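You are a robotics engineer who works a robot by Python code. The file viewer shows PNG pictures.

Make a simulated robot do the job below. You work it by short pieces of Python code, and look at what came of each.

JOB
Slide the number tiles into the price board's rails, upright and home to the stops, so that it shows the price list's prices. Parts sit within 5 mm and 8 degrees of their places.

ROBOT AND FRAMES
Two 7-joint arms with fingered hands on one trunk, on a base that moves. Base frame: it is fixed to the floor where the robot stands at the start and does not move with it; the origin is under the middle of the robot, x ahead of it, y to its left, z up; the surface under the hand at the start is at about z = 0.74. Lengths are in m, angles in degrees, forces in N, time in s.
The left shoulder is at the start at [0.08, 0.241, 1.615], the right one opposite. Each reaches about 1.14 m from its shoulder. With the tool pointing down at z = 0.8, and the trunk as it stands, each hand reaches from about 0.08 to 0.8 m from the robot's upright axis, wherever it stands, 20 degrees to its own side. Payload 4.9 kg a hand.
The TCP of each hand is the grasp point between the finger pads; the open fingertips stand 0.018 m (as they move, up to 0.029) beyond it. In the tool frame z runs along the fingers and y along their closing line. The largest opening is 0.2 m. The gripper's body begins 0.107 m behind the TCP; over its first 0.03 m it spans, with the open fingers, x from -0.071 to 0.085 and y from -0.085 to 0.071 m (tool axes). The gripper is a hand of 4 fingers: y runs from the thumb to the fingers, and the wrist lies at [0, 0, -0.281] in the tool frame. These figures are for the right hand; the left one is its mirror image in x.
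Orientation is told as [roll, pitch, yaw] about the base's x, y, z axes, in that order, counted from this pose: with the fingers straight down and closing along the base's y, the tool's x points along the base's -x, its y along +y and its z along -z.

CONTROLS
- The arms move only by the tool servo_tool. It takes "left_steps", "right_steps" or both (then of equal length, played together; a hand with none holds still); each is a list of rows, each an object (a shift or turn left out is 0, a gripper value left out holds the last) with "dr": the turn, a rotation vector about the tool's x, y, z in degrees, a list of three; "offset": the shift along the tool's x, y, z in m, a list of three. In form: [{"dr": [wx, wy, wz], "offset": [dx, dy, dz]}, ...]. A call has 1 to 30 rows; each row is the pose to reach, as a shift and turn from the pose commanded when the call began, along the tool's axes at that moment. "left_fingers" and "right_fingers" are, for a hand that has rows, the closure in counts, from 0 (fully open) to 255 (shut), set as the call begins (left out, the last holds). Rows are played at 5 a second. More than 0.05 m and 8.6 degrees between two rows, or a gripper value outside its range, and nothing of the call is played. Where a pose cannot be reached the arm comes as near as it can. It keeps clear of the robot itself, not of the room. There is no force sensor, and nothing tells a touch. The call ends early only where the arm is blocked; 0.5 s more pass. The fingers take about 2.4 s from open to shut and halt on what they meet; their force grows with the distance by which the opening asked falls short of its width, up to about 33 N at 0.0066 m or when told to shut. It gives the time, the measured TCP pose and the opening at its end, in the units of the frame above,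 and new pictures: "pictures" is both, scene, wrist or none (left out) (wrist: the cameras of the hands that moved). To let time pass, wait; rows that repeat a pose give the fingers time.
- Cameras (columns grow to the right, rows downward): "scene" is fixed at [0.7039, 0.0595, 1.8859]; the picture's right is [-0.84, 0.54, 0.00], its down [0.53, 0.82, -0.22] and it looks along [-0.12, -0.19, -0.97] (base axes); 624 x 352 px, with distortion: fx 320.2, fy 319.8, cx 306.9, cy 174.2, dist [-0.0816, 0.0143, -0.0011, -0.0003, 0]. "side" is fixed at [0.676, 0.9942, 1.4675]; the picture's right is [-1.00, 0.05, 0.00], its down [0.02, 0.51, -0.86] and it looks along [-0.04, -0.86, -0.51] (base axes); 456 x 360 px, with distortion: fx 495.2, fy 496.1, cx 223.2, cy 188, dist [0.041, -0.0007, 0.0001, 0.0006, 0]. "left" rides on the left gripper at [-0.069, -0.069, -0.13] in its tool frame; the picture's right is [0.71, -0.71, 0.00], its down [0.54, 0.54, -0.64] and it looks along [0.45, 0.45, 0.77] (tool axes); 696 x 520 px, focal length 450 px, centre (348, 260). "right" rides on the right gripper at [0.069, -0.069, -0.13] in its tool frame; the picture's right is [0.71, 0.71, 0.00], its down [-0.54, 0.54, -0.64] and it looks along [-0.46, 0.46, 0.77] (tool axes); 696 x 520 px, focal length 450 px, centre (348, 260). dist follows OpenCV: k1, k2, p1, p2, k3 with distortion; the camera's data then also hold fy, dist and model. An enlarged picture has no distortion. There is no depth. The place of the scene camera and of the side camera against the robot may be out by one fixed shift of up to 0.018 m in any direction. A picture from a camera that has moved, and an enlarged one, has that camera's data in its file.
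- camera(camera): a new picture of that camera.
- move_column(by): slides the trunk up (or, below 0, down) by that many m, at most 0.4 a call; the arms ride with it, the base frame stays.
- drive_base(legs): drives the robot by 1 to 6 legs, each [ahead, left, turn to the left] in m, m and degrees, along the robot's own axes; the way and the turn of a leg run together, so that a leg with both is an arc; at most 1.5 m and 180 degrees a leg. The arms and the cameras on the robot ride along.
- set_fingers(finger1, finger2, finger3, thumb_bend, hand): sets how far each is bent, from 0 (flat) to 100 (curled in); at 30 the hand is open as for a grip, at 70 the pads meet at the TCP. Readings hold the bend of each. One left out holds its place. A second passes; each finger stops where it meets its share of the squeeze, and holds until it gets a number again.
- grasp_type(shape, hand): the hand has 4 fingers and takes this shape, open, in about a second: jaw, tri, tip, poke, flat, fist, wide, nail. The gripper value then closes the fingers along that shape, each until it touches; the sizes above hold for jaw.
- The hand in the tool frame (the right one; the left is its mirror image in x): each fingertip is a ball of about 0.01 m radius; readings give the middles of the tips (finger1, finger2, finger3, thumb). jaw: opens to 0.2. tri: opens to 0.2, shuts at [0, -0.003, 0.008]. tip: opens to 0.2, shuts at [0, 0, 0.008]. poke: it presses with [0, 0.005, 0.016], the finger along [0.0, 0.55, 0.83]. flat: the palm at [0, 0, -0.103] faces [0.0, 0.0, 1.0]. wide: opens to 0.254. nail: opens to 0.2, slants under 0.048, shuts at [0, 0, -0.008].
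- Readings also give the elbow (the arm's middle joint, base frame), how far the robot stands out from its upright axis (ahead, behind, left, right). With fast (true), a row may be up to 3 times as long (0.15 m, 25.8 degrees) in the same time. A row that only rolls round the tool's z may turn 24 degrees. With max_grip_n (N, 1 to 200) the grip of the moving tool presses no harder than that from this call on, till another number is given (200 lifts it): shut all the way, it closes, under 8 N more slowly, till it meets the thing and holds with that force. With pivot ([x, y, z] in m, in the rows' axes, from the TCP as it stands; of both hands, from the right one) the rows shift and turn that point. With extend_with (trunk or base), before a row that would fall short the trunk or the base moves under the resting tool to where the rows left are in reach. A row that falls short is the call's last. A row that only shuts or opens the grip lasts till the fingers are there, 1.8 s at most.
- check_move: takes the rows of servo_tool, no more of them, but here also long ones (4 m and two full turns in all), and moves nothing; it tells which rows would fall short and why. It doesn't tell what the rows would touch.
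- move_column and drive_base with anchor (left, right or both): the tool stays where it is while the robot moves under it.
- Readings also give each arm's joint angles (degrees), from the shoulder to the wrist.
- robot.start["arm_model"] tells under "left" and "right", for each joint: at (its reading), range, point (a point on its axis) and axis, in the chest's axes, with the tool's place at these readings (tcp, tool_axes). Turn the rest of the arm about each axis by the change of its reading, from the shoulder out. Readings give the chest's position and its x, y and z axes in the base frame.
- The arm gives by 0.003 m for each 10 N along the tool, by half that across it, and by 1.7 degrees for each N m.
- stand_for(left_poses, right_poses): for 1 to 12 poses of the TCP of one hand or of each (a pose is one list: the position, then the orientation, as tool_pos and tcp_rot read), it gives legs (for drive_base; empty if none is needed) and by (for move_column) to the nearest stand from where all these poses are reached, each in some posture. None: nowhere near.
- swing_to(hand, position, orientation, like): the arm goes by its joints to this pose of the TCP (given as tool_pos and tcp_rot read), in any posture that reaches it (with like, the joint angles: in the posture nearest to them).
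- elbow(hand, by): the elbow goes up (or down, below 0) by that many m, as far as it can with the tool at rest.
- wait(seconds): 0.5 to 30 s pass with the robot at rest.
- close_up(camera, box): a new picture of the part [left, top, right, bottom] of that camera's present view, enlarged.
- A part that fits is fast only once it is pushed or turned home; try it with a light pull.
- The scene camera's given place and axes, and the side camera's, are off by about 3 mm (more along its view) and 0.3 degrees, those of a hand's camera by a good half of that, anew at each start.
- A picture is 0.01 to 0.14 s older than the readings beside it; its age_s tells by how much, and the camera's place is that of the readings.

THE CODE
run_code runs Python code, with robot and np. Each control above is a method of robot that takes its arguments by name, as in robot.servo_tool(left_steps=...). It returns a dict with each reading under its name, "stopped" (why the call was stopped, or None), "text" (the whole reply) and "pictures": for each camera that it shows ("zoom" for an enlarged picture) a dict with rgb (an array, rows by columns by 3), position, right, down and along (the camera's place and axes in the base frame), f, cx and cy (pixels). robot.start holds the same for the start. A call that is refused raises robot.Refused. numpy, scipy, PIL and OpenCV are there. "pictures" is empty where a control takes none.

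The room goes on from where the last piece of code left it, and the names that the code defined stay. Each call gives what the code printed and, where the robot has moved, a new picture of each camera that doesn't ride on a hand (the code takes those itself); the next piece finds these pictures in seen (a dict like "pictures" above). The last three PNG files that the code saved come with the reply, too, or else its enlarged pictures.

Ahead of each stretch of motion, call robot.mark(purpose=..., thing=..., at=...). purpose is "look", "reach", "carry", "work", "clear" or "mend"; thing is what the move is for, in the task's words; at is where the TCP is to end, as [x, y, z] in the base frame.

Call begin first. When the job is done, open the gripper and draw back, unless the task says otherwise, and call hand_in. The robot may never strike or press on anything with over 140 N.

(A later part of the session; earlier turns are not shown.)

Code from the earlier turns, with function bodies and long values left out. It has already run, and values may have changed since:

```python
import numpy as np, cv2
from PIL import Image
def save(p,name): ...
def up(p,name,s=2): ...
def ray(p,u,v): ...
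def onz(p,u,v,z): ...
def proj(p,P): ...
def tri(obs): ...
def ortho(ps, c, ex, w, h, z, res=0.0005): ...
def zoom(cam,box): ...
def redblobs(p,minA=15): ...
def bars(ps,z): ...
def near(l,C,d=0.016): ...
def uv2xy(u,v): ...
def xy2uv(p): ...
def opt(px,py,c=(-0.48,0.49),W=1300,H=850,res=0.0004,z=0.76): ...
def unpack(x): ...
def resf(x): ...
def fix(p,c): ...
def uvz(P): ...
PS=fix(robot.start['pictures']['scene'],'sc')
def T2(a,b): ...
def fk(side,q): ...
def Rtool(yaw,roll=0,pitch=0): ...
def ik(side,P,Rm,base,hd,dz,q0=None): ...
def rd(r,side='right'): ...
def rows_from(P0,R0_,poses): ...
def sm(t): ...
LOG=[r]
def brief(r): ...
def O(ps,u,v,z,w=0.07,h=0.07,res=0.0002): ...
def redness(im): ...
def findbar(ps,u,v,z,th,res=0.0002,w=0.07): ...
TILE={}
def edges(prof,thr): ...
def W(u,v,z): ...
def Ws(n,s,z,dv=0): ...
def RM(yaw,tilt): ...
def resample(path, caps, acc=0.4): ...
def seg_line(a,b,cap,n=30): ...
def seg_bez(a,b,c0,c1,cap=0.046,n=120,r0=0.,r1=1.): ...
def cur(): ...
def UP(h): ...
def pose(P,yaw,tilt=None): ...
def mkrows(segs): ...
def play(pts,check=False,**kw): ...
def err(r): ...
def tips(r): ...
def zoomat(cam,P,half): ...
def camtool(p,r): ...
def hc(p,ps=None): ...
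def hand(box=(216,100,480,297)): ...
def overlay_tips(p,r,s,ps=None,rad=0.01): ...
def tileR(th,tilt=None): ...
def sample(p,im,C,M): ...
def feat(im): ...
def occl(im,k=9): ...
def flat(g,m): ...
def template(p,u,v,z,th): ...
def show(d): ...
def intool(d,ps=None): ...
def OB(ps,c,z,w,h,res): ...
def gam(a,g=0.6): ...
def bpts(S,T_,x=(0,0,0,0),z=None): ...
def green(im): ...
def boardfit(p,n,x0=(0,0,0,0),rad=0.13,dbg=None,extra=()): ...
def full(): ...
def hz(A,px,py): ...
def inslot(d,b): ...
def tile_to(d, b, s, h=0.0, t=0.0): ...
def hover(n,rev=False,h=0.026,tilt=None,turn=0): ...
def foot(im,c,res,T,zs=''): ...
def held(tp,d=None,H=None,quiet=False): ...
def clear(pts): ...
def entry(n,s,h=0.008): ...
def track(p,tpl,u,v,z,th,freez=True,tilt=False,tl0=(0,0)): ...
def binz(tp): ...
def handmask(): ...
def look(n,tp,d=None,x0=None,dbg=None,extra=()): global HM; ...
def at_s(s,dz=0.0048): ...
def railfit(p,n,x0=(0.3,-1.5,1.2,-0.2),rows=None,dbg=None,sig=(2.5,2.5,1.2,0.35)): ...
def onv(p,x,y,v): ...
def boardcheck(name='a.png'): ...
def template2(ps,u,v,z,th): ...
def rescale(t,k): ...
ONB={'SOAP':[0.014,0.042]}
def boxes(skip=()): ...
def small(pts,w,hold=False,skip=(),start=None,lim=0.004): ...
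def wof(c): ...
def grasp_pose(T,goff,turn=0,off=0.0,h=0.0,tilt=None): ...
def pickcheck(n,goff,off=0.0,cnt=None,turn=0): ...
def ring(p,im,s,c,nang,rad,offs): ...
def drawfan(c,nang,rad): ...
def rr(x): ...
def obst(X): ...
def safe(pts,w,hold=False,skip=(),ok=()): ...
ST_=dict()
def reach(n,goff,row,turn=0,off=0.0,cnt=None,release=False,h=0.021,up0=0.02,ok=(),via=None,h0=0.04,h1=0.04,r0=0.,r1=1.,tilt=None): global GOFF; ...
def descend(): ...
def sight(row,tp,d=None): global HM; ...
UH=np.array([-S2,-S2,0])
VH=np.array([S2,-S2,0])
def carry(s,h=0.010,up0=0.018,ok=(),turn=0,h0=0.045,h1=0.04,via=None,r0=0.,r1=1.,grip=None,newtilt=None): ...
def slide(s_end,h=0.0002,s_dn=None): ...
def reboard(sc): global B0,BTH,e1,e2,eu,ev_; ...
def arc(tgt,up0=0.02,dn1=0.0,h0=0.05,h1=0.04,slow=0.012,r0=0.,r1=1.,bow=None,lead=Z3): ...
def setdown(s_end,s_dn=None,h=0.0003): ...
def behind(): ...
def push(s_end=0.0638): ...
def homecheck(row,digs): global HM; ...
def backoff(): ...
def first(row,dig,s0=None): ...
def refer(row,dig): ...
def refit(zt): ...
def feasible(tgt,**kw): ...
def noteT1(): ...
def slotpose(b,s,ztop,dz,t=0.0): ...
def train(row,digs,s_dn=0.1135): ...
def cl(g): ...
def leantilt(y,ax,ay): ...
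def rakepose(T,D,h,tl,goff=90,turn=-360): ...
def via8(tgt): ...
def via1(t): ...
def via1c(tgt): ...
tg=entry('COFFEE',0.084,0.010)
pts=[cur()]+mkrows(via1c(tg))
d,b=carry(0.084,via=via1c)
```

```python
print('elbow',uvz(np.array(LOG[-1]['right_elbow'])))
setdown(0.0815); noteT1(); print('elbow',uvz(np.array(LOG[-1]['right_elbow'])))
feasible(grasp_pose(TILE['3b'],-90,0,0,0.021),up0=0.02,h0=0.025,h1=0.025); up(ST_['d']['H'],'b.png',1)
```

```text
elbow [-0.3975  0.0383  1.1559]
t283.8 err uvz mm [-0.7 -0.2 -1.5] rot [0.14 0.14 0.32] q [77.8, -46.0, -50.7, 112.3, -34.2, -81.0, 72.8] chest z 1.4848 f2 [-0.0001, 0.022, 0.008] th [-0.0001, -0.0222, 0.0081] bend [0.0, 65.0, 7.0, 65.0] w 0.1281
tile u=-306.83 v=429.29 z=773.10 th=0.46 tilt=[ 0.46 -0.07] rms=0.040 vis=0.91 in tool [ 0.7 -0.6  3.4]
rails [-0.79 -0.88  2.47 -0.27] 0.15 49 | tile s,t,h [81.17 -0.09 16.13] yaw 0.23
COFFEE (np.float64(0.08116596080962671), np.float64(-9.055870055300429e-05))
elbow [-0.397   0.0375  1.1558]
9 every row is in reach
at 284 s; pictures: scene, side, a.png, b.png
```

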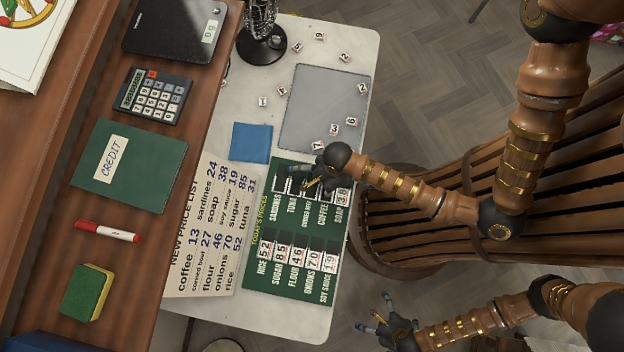

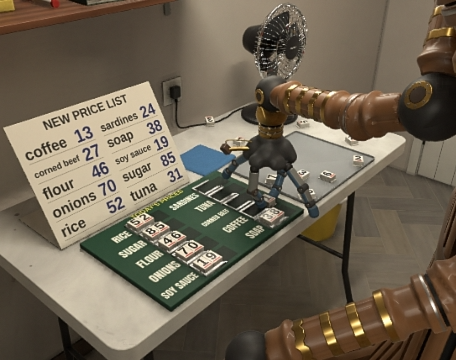

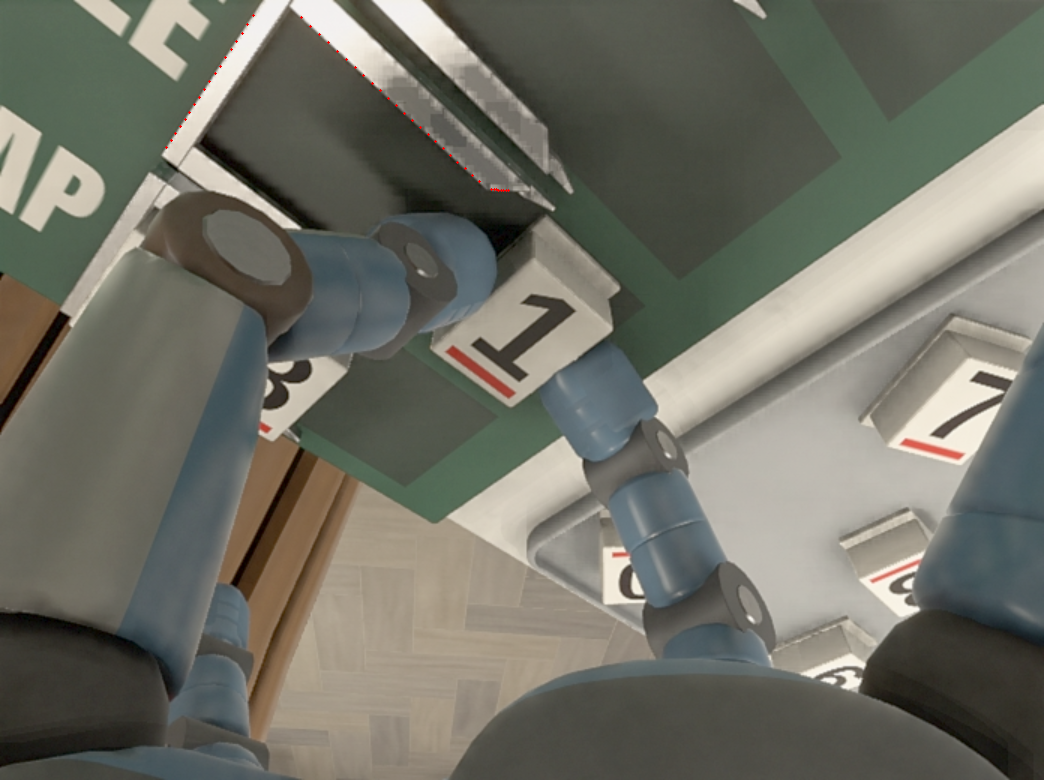

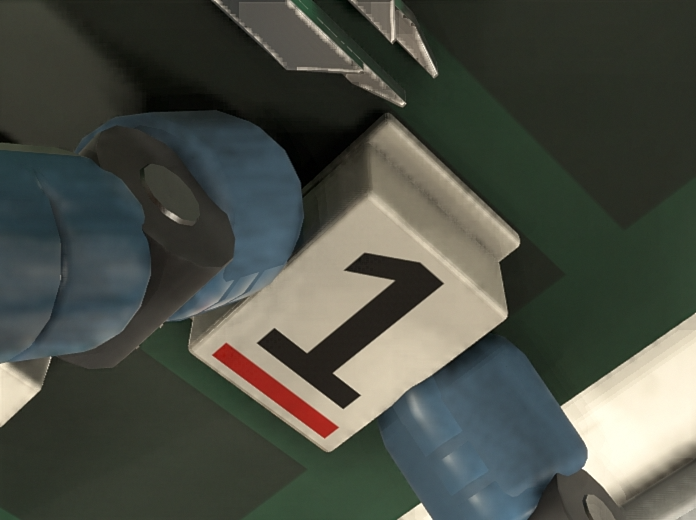

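```python
sc=fix(robot.camera(camera='scene')['pictures']['scene'],'sc'); im=np.array(sc['rgb']).copy(); im=cv2.resize(im,None,fx=2,fy=2,interpolation=cv2.INTER_CUBIC)
for z in (0,0.3,0.6,0.9,1.156,1.3):
    c=proj(PS,np.array([0.238,0.226,z])); print(z,c.round(0)); cv2.circle(im,(int(c[0]*2),int(c[1]*2)),5,(255,0,0),-1)
c=proj(PS,np.array(LOG[-1]['right_elbow'])); cv2.circle(im,(int(c[0]*2),int(c[1]*2)),5,(0,255,0),-1); Image.fromarray(im).save('a.png')
print([(r['time'],uvz(np.array(r['right_elbow'])).round(2).tolist(),r['right_joint angles'][:3]) for r in LOG[-8:]])
print(LOG[-1]['stands out'])
```

```text
0 [390. 224.]
0.3 [406. 220.]
0.6 [428. 214.]
0.9 [463. 204.]
1.156 [514. 190.]
1.3 [559. 177.]
[(264.5, [-0.2, 0.3, 1.07], [-6.4, 18.9, -36.2]), (266.3, [-0.18, 0.28, 1.06], [-2.6, 15.0, -35.5]), (269.3, [-0.21, 0.31, 1.08], [-8.7, 20.6, -35.7]), (270.3, [-0.2, 0.31, 1.07], [-7.9, 20.0, -35.4]), (273.5, [-0.1, 0.32, 1.07], [23.1, 18.5, -28.2]), (274.8, [-0.11, 0.32, 1.07], [22.5, 18.9, -28.3]), (282.0, [-0.4, 0.04, 1.16], [78.1, -46.0, -51.1]), (283.8, [-0.4, 0.04, 1.16], [77.8, -46.0, -50.7])]
[0.555, 0.3, 0.54, 0.341]
at 284 s; pictures: a.png
```

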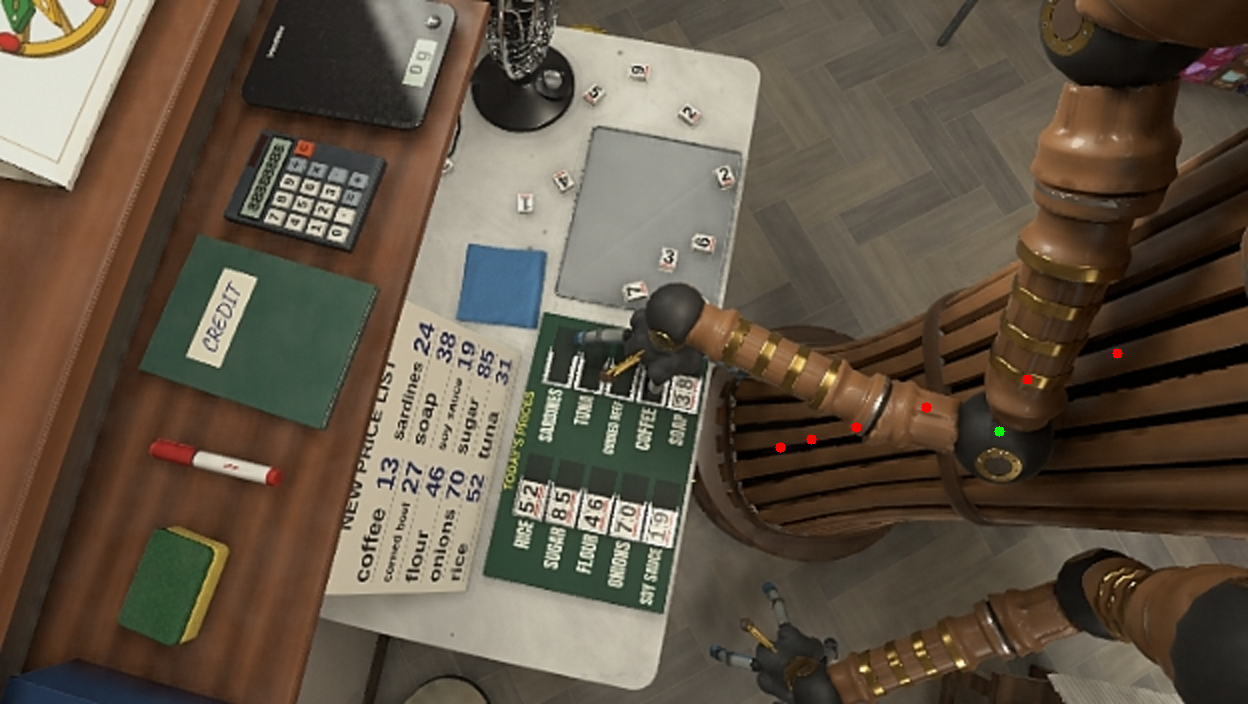

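```python
d=reach('3b',-90,'COFFEE',release=True,h0=0.025,h1=0.025); up(d['H'],'b.png',1); print('elbow',uvz(np.array(LOG[-1]['right_elbow'])))
assert LOG[-1]['right_fingertips'][1][1]>0.030
descend(); up(ST_['d']['H'],'c.png',1)
```

```text
rows 8 big {} small {}
t287.1 err uvz mm [-0.3 -0.3 -0.3] rot [-0.14  0.   -0.07] q [84.7, -33.8, -42.1, 117.6, -21.8, -91.1, 57.2] chest z 1.4854 f2 [0.0005, 0.0319, 0.0081] th [-0.0002, -0.0317, 0.0079] bend [0.0, 61.0, 0.0, 61.0] w 0.0451 [0.1459, -0.0002, -0.0128]
tile u=-117.38 v=449.48 z=760.67 th=-90.71 tilt=[-0.47  0.51] rms=0.031 vis=0.97 in tool [-0.1 -1.2 24.1]
against the map -1.2 -0.0 0.9 0.2
elbow [-0.332   0.096   1.0975]
t288.1 err uvz mm [-1.1 -0.  -0.2] rot [-0.21  0.07 -0.29] q [84.6, -33.4, -41.4, 114.8, -21.3, -88.5, 57.8] chest z 1.4854 f2 [0.0005, 0.0319, 0.0081] th [-0.0002, -0.0317, 0.0079] bend [0.0, 61.0, 0.0, 61.0] w 0.0451
tile u=-117.51 v=449.11 z=760.90 th=-90.51 tilt=[-0.5   0.46] rms=0.026 vis=0.97 in tool [-0.4 -0.1  3.7]
at 288 s; pictures: scene, side, b.png, c.png
```

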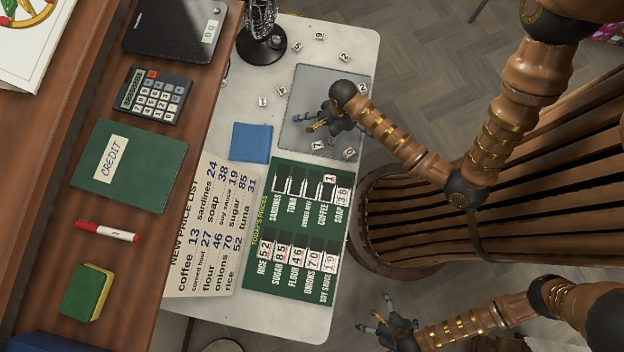

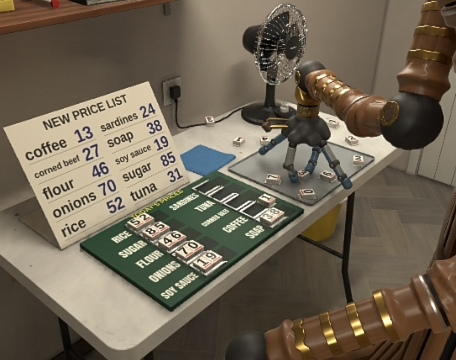

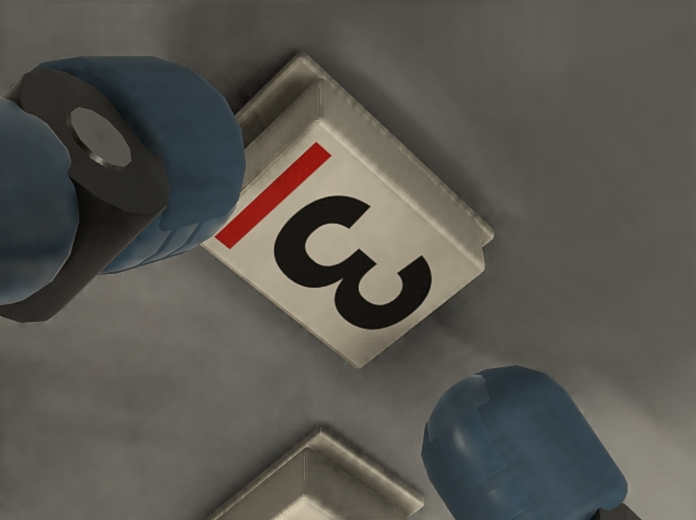

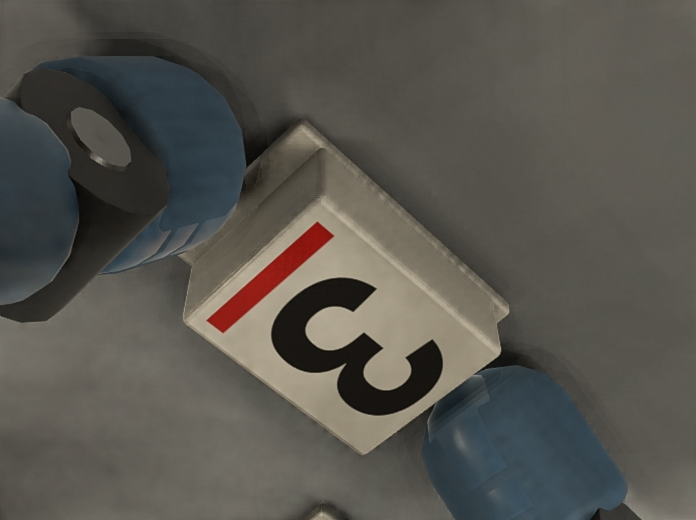

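```python
assert feasible(entry('COFFEE',0.115,0.010),up0=0.018,dn1=0.006,h0=0.04,h1=0.03)
d,b=carry(0.115,h0=0.04,h1=0.03); up(d['H'],'b.png',1); print('elbow',uvz(np.array(LOG[-1]['right_elbow'])),'hold width',LOG[-1]['right_gripper_width'])
refer('COFFEE','1')
```

```text
16 every row is in reach
rows 17 big {} small {} {}
t292.5 err uvz mm [-0.4 -1.1  1.1] rot [-0.    0.14 -0.4 ] q [69.8, -38.4, -48.6, 115.3, -27.9, -88.0, -12.7] chest z 1.4855 f2 [-0.0001, 0.0231, 0.0063] th [-0.0002, -0.0249, 0.0067] bend [26.0, 65.0, 26.0, 63.0] w 0.0353
[[0.139, 0.0006, -0.0085], [-0.0001, 0.0231, 0.0063], [-0.1386, -0.0003, -0.009], [-0.0002, -0.0249, 0.0067]]
tile u=-270.65 v=429.91 z=782.65 th=0.50 tilt=[-0.19 -0.18] rms=0.068 vis=0.97 in tool [-0.2 -1.3  2.3]
rails [ 0.26 -0.83  1.47 -0.11] 0.11 70 | tile s,t,h [116.3    0.2   26.68] yaw 0.11
elbow [-0.3434  0.0245  1.1189] hold width 0.0353
first tile 1 s,t,h [80.42  0.38 16.37] yaw -0.0 rms 0.043 vis 0.91
board from first tile [-0.49 -0.38  1.43  0.  ] held tile [117.05  -0.33  26.72]
at 293 s; pictures: scene, side, a.png, b.png, c.png
```

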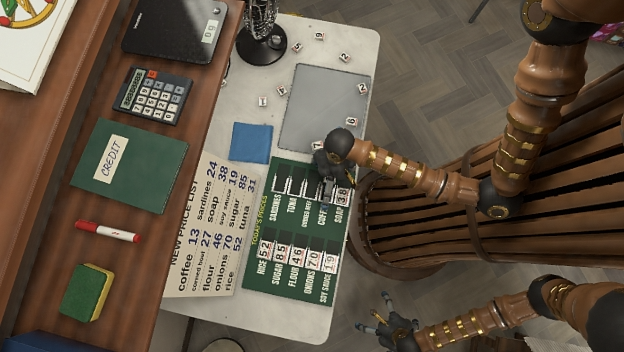

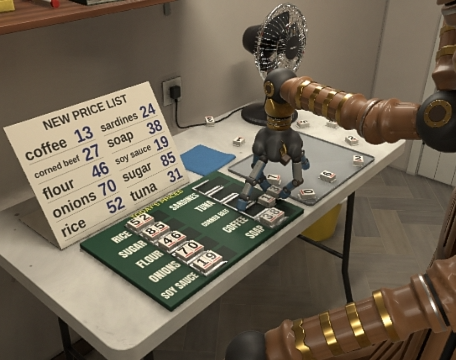

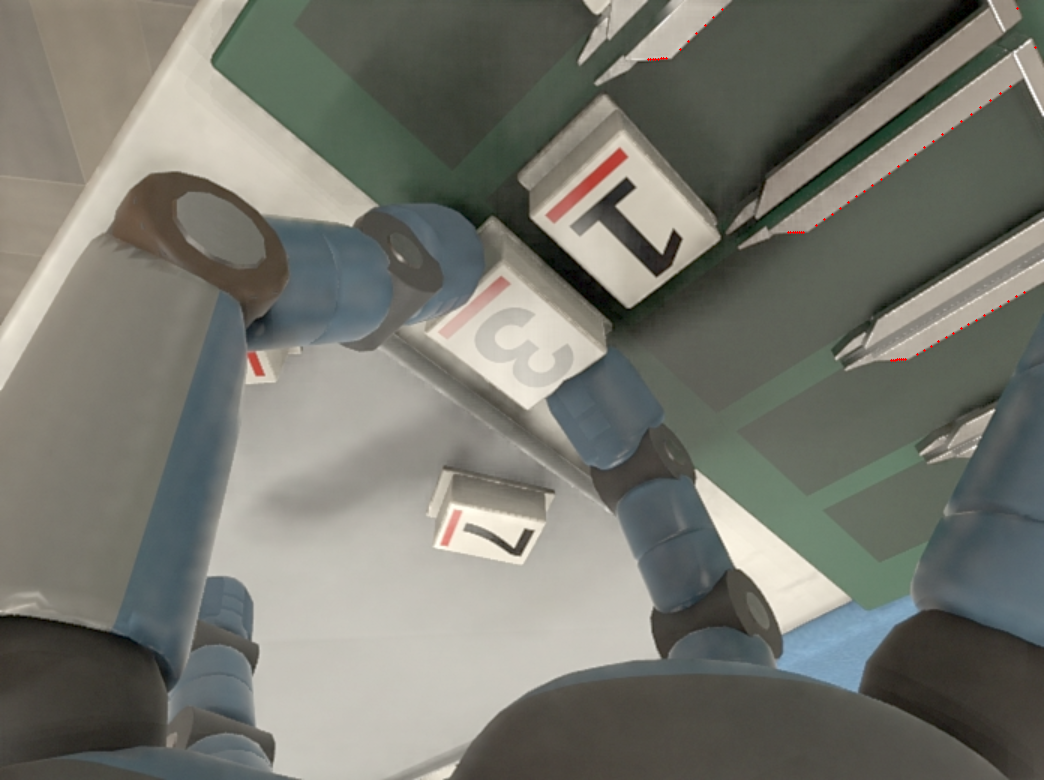

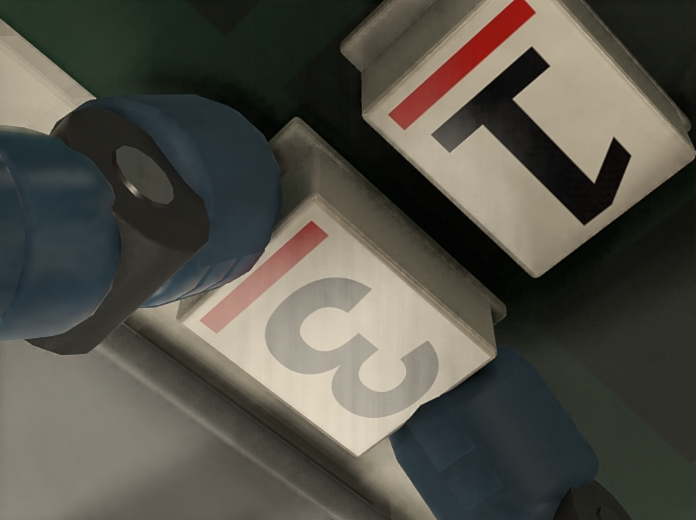

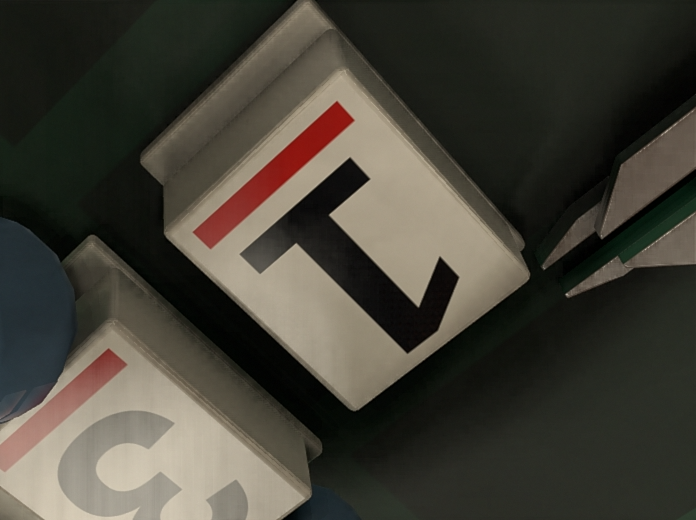

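```python
b=ST_['b']; txt=play([slotpose(b,0.11,0.772,0.004),slotpose(b,0.085,0.772,0.004),slotpose(b,0.062,0.772,0.004)],check=True); print(txt[:200]); assert 'fall short' not in txt
train('COFFEE','13',s_dn=0.1125); print('elbow',uvz(np.array(LOG[-1]['right_elbow'])))
```

```text
every row is in reach
right fingertips at the last pose, as now bent (base frame): [[0.632, 0.026, 0.785], [0.552, -0.09, 0.769], [0.438, -0.172, 0.785], [0.517, -0.056, 0.769]]
t295.0 err uvz mm [0.6 0.1 0.3] rot [-0.22  0.35 -0.01] q [70.3, -39.2, -51.8, 111.9, -30.1, -85.8, -9.4] chest z 1.4852 f2 [-0.0001, 0.0231, 0.0063] th [-0.0002, -0.0249, 0.0067] bend [1.0, 65.0, 9.0, 63.0] w 0.1283
tile u=-306.13 v=430.08 z=772.55 th=0.54 tilt=[-0.23  0.17] rms=0.070 vis=0.97 in tool [-0.3 -1.2  2.3]
rails [ 0.59 -1.31  1.6  -0.08] 0.16 122 | tile s,t,h [80.49  1.09 16.45] yaw 0.12
first tile 1 s,t,h [52.03  0.27 16.83] yaw -0.3 rms 0.054 vis 0.91
refit [ 0.63 -1.49  1.92 -0.07] 0.21 122 tile [80.45  1.27 16.13] 0.1
t297.0 err uvz mm [ 0.3 -1.   0.2] rot [-0.14  0.28 -0.  ] q [69.2, -38.3, -48.3, 114.3, -27.7, -87.0, -12.4] chest z 1.4852 f2 [0.0, 0.0308, 0.0091] th [-0.0004, -0.0318, 0.008] bend [0.0, 61.0, 0.0, 61.0] w 0.044
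tile u=-307.39 v=430.78 z=772.56 th=0.75 tilt=[-0.36  0.88] rms=0.042 vis=0.97 in tool [32.3  2.   4.9]
rails [-0.35 -0.75  1.53 -0.16] 0.15 55 | tile s,t,h [80.17  1.25 16.54] yaw 0.4
refit [-0.29 -0.76  1.65 -0.04] 0.19 56 tile [80.12  1.24 16.41] 0.29
t300.2 err uvz mm [1.  0.2 1.1] rot [-0.22  0.35  0.1 ] q [70.0, -39.8, -53.3, 111.3, -31.2, -85.6, -7.6] chest z 1.4852 [[0.1446, -0.0001, -0.0126], [-0.0009, 0.0135, 0.0079], [-0.1454, -0.0003, -0.0126], [-0.0002, -0.0127, 0.0081]]
rails [-1.03 -1.5   1.04  0.01] 0.23 94
1 s,t,h [14.28  0.02 16.97] yaw -0.2 rms 0.046
3 s,t,h [42.31  0.25 17.06] yaw 0.1 rms 0.054
elbow [-0.3494  0.0224  1.1263]
at 300 s; pictures: scene, side, b.png, c.png, a.png
```

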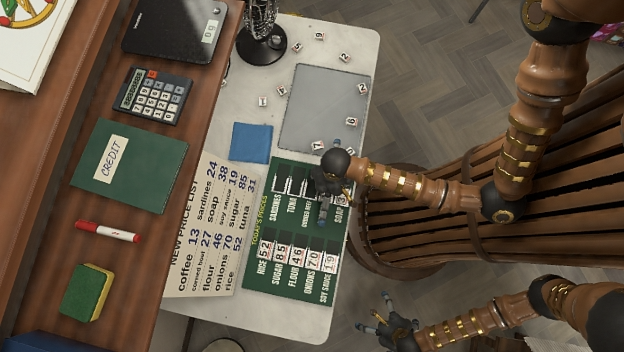

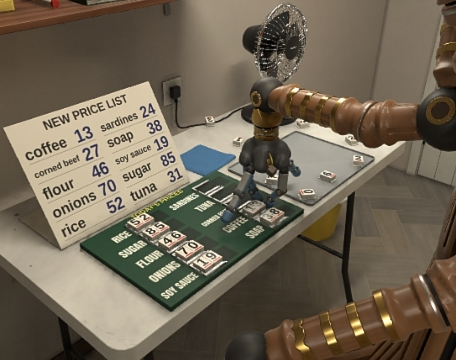

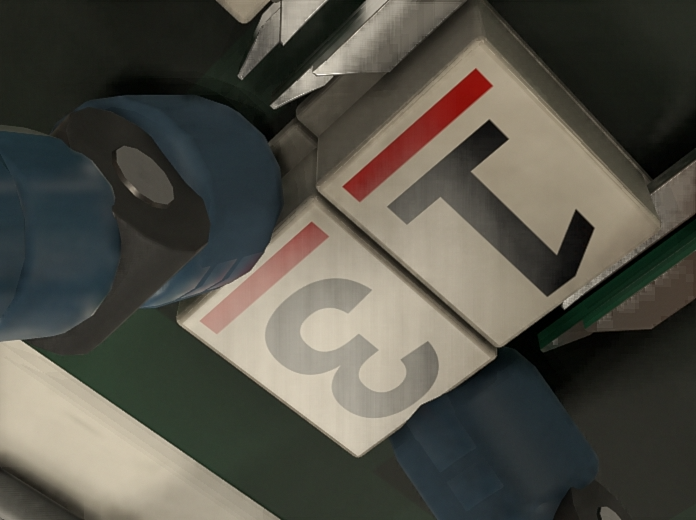

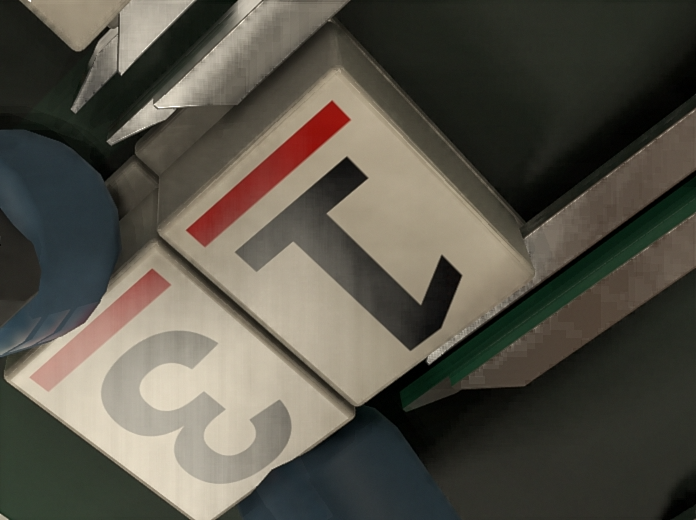

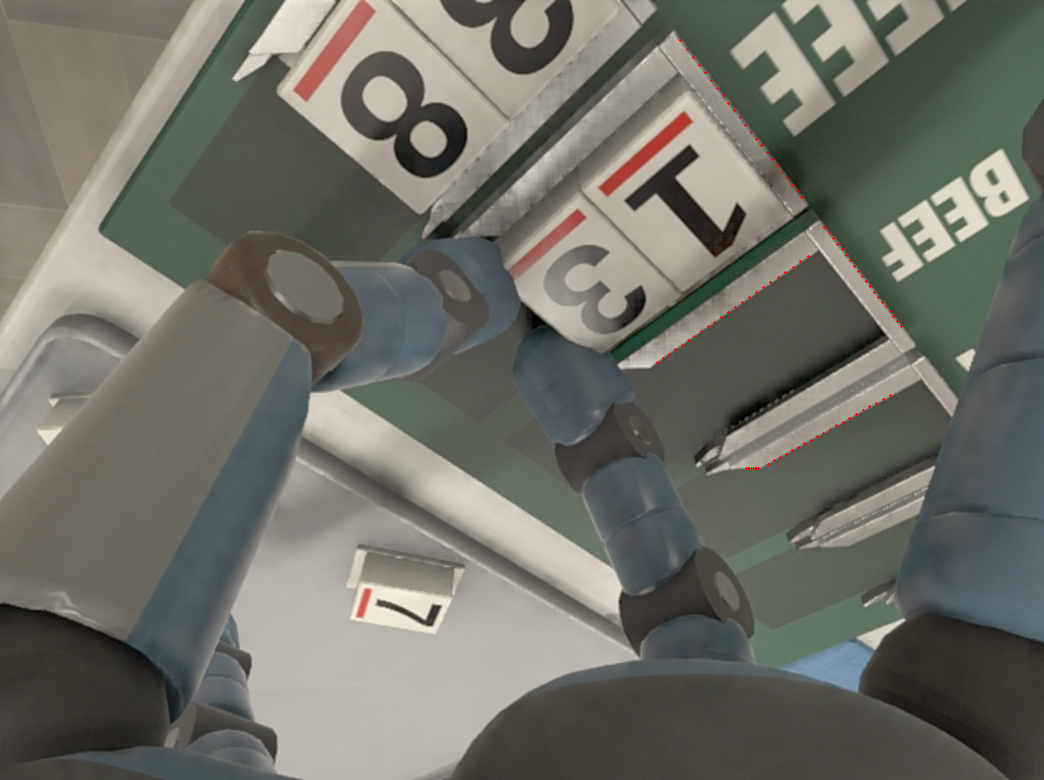

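```python
print(pickcheck('2b',-90),pickcheck('7a',-90))
r=backoff(); print(err(r))
assert feasible(grasp_pose(TILE['2b'],-90,0,0,0.021),up0=0.004,h0=0.035,h1=0.035)
d=reach('2b',-90,'CORNED BEEF',up0=0.004,h0=0.035,h1=0.035); up(d['H'],'b.png',1); print('elbow',uvz(np.array(LOG[-1]['right_elbow']))); descend(); up(ST_['d']['H'],'c.png',1)
```

```text
({}, {}) ({'COFFEE1': (2.2, 'idle', 1)}, {})
t301.2 err uvz mm [-1.1  0.3  0.3] rot [-0.07  0.07  0.1 ] q [69.8, -40.0, -53.7, 113.5, -31.4, -87.6, -8.2] chest z 1.4852
15 every row is in reach
rows 13 big {} small {}
t305.2 err uvz mm [ 1.   0.8 -0.4] rot [ 0.03 -0.1   0.28] q [89.2, -1.8, -29.9, 100.7, -0.8, -99.0, -15.1] chest z 1.4845 f2 [0.0008, 0.0329, 0.0084] th [-0.0002, -0.032, 0.0075] bend [0.0, 61.0, 0.0, 61.0] w 0.0436 [0.1442, 0.0008, -0.0109]
tile u=192.85 v=463.76 z=757.42 th=-30.28 tilt=[-0.41 -0.28] rms=0.068 vis=0.91 in tool [ 0.8 -2.4 23.9]
against the map -1.8 -1.7 1.1 -0.2
elbow [-0.0984  0.1745  1.0372]
t306.2 err uvz mm [ 0.8  0.3 -0.8] rot [-0.1  -0.03 -0.02] q [89.0, -2.3, -29.4, 98.4, -1.1, -96.3, -14.9] chest z 1.4845 f2 [0.0008, 0.0329, 0.0084] th [-0.0002, -0.032, 0.0075] bend [0.0, 61.0, 0.0, 61.0] w 0.0436
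tile u=192.93 v=464.65 z=757.65 th=-29.99 tilt=[-0.34 -0.22] rms=0.046 vis=0.91 in tool [0.4 0.8 3.6]
at 306 s; pictures: scene, side, b.png, c.png
```

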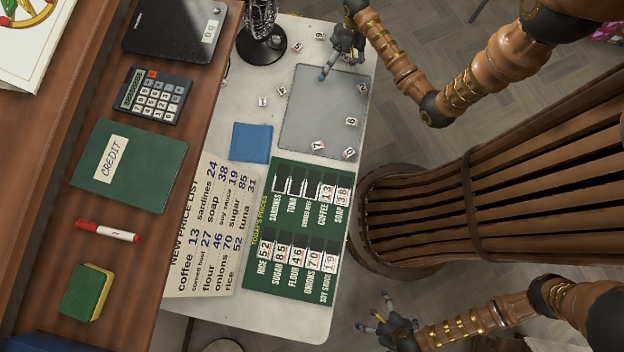

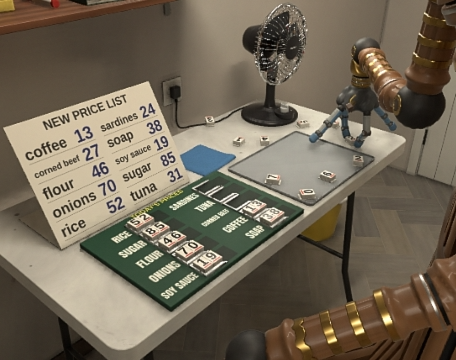

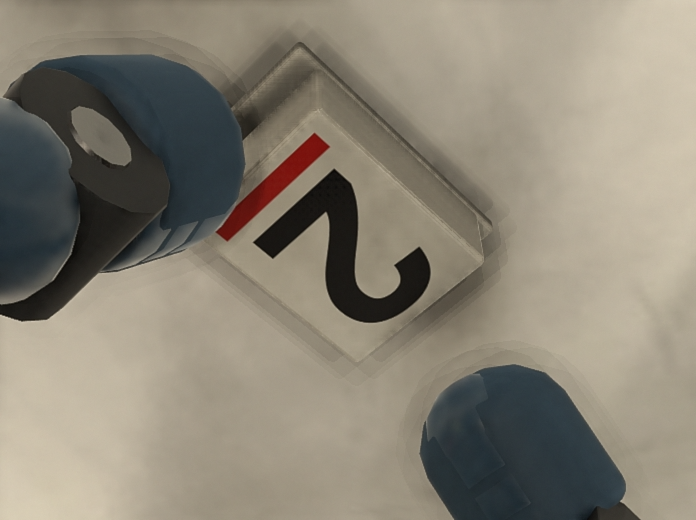

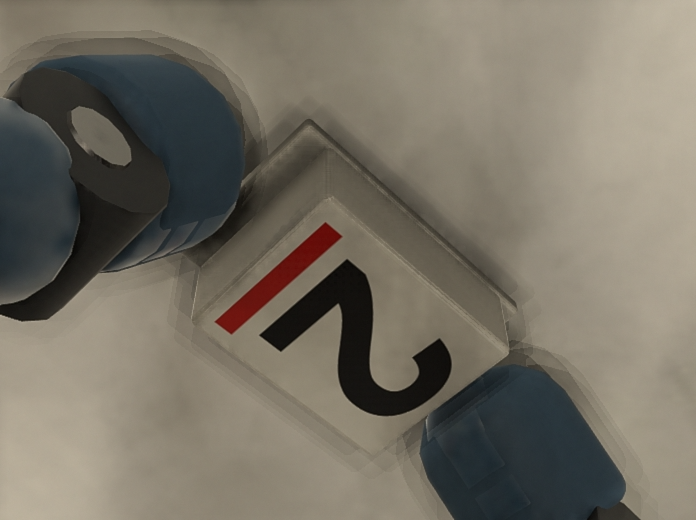

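```python
assert feasible(entry('CORNED BEEF',0.084,0.011),up0=0.018,dn1=0.006,h0=0.045,h1=0.04)
d,b=carry(0.084,h=0.011); up(d['H'],'b.png',1); print('elbow',uvz(np.array(LOG[-1]['right_elbow'])),'hold width',LOG[-1]['right_gripper_width']); HOLDW=LOG[-1]['right_gripper_width']
tl7=leantilt(-107.5,0,-2.5); g=grasp_pose(TILE['7a'],-90,0,-0.001,0,tl7); ONB['CORNED BEEF']=[0.0815]
print(small([g],wof(198),skip=('7a',),start=(g[0]+UP(0.03),g[1],g[2]),lim=0.012)); ONB.pop('CORNED BEEF')
```

```text
16 every row is in reach
rows 17 big {} small {} {}
t311.2 err uvz mm [-0.6 -0.7 -0.6] rot [ 0.14 -0.14 -0.3 ] q [67.3, -24.6, -59.5, 108.2, -20.7, -94.8, 2.1] chest z 1.4853 f2 [-0.001, 0.0235, 0.0068] th [0.0002, -0.0247, 0.0071] bend [26.0, 65.0, 26.0, 63.0] w 0.0341
[[0.1388, -0.0002, -0.0094], [-0.001, 0.0235, 0.0068], [-0.1382, -0.0003, -0.0082], [0.0002, -0.0247, 0.0071]]
tile u=-303.09 v=486.23 z=783.78 th=0.78 tilt=[-0.01 -0.74] rms=0.064 vis=0.91 in tool [ 0.7 -0.9  2.1]
rails [ 0.5  -1.26  2.96  0.27] 0.13 133 | tile s,t,h [84.12  0.86 26.31] yaw 0.01
elbow [-0.2683  0.0752  1.0712] hold width 0.0341
{'COFFEE1': (6.3, 'idle', 1), 'rimL': (7.0, 'f2b', 1)}
at 312 s; pictures: scene, side, a.png, b.png
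```

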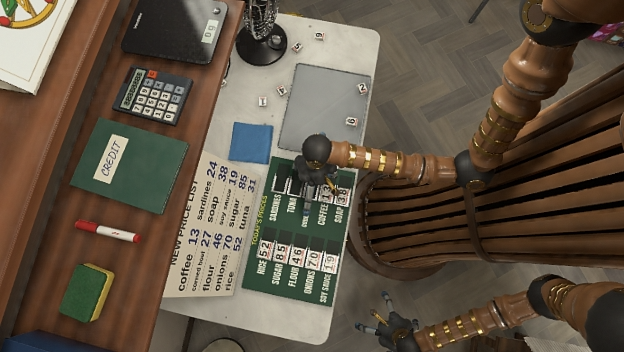

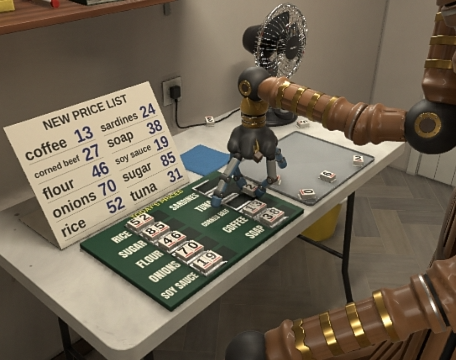

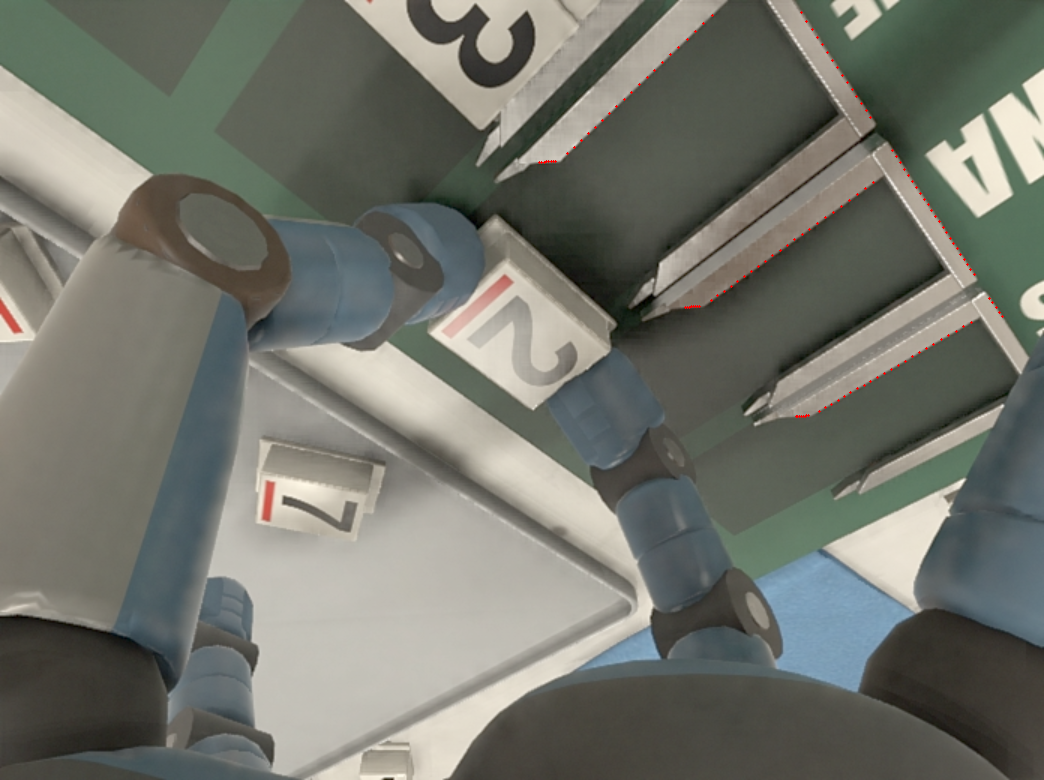

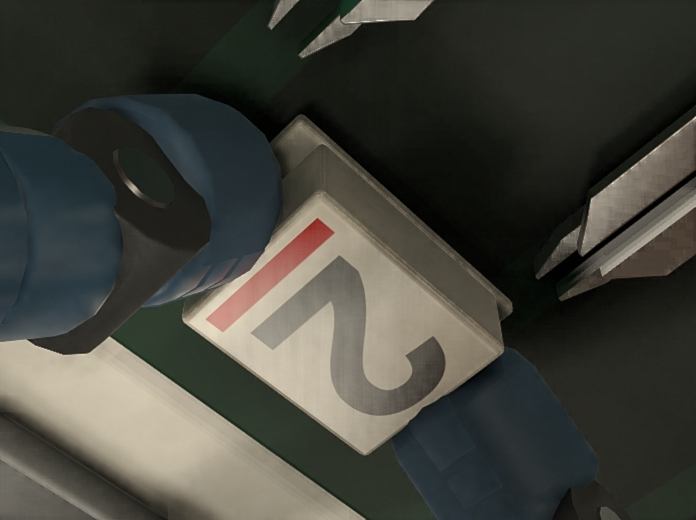

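```python
assert HOLDW<0.0375
setdown(0.0815); noteT1()
assert feasible(grasp_pose(TILE['7a'],-90,0,-0.001,0.021,tl7),up0=0.02,h0=0.015,h1=0.025)
d=reach('7a',-90,'CORNED BEEF',release=True,h0=0.015,h1=0.025,tilt=tl7,off=-0.001); up(d['H'],'b.png',1); assert LOG[-1]['right_fingertips'][1][1]>0.030
descend(); up(ST_['d']['H'],'c.png',1)
```

```text
t313.2 err uvz mm [-0.5 -0.7 -0.7] rot [ 0.14 -0.14 -0.29] q [67.1, -24.6, -59.3, 107.0, -20.7, -93.6, 2.6] chest z 1.4853 f2 [-0.001, 0.0235, 0.0068] th [0.0002, -0.0247, 0.0071] bend [10.0, 65.0, 0.0, 63.0] w 0.1267
tile u=-305.67 v=485.37 z=774.10 th=0.78 tilt=[ 0.03 -0.71] rms=0.069 vis=0.91 in tool [ 0.7 -0.9  2.2]
rails [ 0.86 -1.07  2.09  0.27] 0.13 135 | tile s,t,h [81.17 -0.15 17.51] yaw 0.01
CORNED BEEF (np.float64(0.08117207277623274), np.float64(-0.00015320990197023346))
8 every row is in reach
rows 7 big {} small {'CORNED BEEF0': (3.2, 'f2', 1)}
t316.0 err uvz mm [ 1.2 -0.5  0.4] rot [ 0.04 -0.22  0.06] q [60.9, -18.4, -43.1, 111.4, -10.2, -98.8, -33.7] chest z 1.4854 f2 [-0.0005, 0.0325, 0.0079] th [0.0, -0.0314, 0.0086] bend [0.0, 61.0, 0.0, 61.0] w 0.0439 [0.1467, 0.0005, -0.0129]
tile u=-189.96 v=497.06 z=761.00 th=27.11 tilt=[-0.75 -0.3 ] rms=0.070 vis=0.91 in tool [-0.1 -0.1 23.8]
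against the map 0.1 -0.1 1.2 -0.4
t316.9 err uvz mm [ 1.8 -1.1 -0.2] rot [ 0.09 -0.05 -0.21] q [60.8, -18.2, -42.6, 108.7, -10.0, -96.3, -33.0] chest z 1.4854 f2 [-0.0005, 0.0325, 0.0079] th [0.0, -0.0314, 0.0086] bend [0.0, 61.0, 0.0, 61.0] w 0.0439
tile u=-190.28 v=497.04 z=760.50 th=27.25 tilt=[-0.32 -0.46] rms=0.076 vis=0.91 in tool [1.1 0.1 4.4]
at 317 s; pictures: scene, side, a.png, b.png, c.png
```

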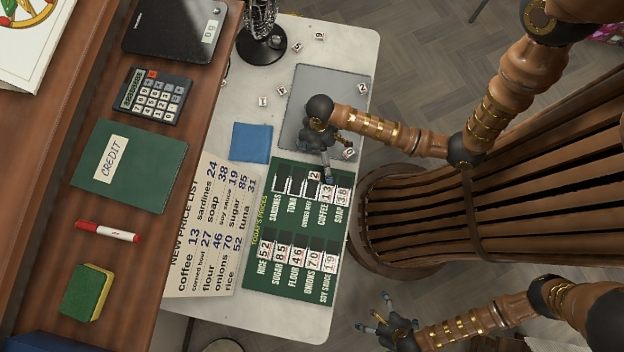

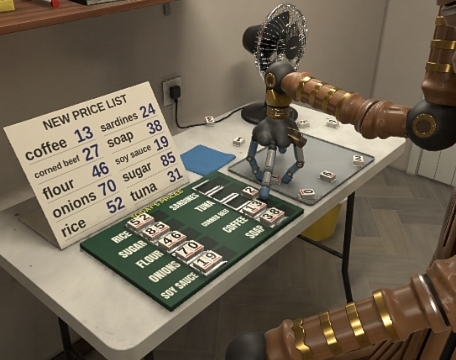

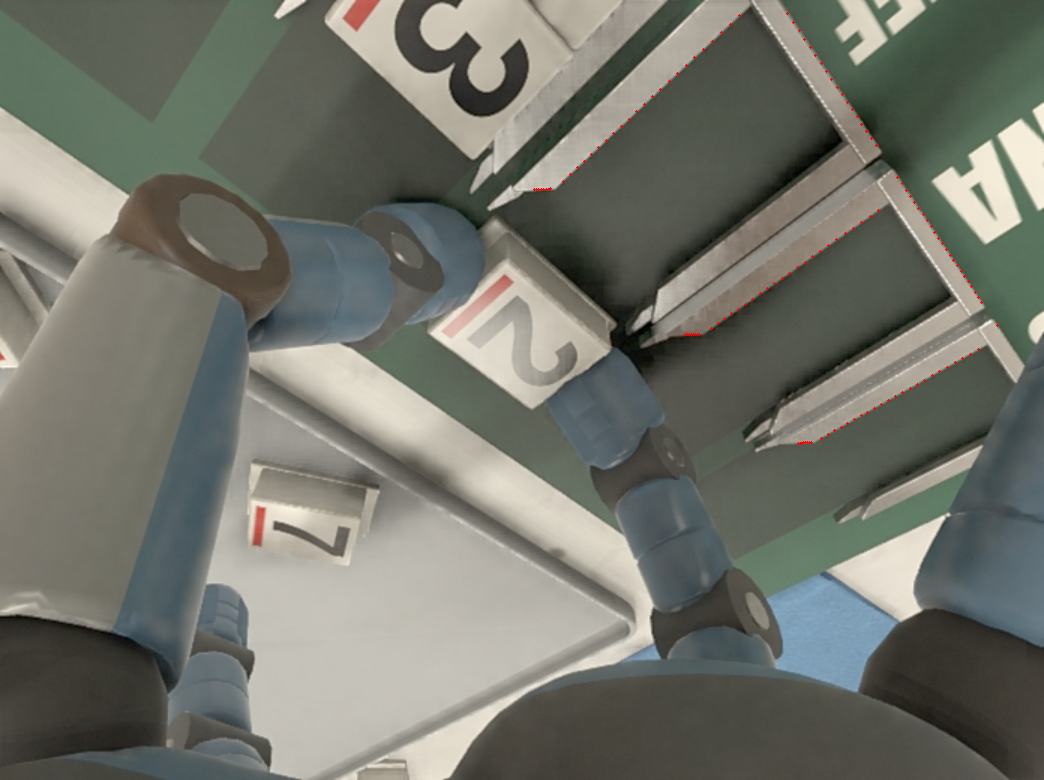

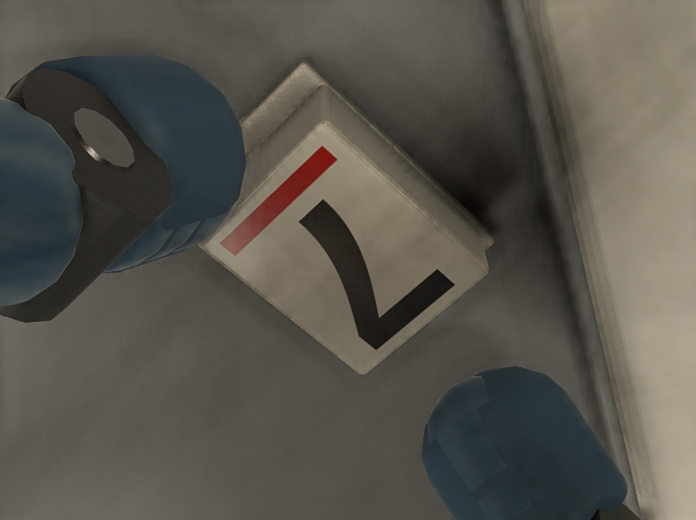

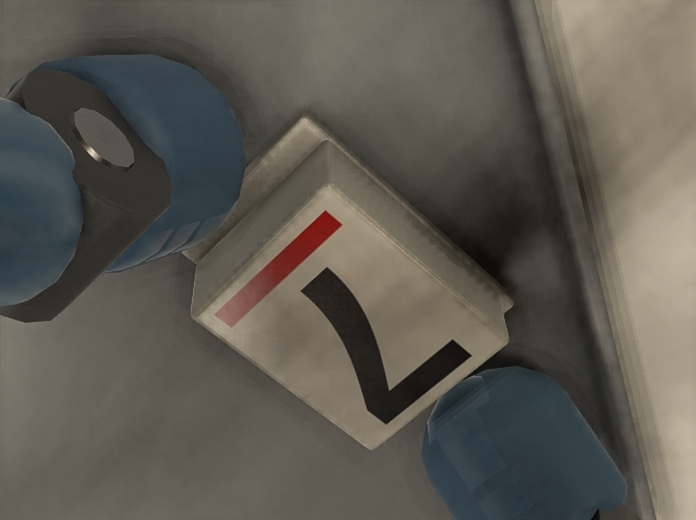

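```python
d,b=carry(0.115,up0=0.028,h0=0.018,h1=0.025); up(d['H'],'b.png',1); print('hold width',LOG[-1]['right_gripper_width']); HOLDW=LOG[-1]['right_gripper_width']
refer('CORNED BEEF','2')
```

```text
rows 10 big {} small {} {}
t319.8 err uvz mm [ 1.3 -1.2  0.3] rot [-0.08  0.06  0.3 ] q [66.7, -24.6, -53.9, 110.5, -17.4, -95.3, -3.3] chest z 1.4851 f2 [-0.0001, 0.0246, 0.0072] th [0.0, -0.0241, 0.0061] bend [20.0, 64.0, 26.0, 63.0] w 0.0342
[[0.1308, 0.0006, -0.0002], [-0.0001, 0.0246, 0.0072], [-0.1391, -0.0002, -0.0107], [-0.0004, -0.0244, 0.007]]
tile u=-271.87 v=486.90 z=782.13 th=0.61 tilt=[-0.13 -0.6 ] rms=0.084 vis=0.91 in tool [ 1.4 -0.5  2.8]
rails [-0.72 -0.1   2.06 -0.01] 0.12 50 | tile s,t,h [116.55   0.16  25.56] yaw 0.12
hold width 0.0342
first tile 2 s,t,h [81.25 -0.38 16.16] yaw -0.4 rms 0.043 vis 0.91
board from first tile [-0.64 -0.33  1.82  0.  ] held tile [116.47   0.38  25.81]
at 321 s; pictures: scene, side, a.png, b.png, c.png
```

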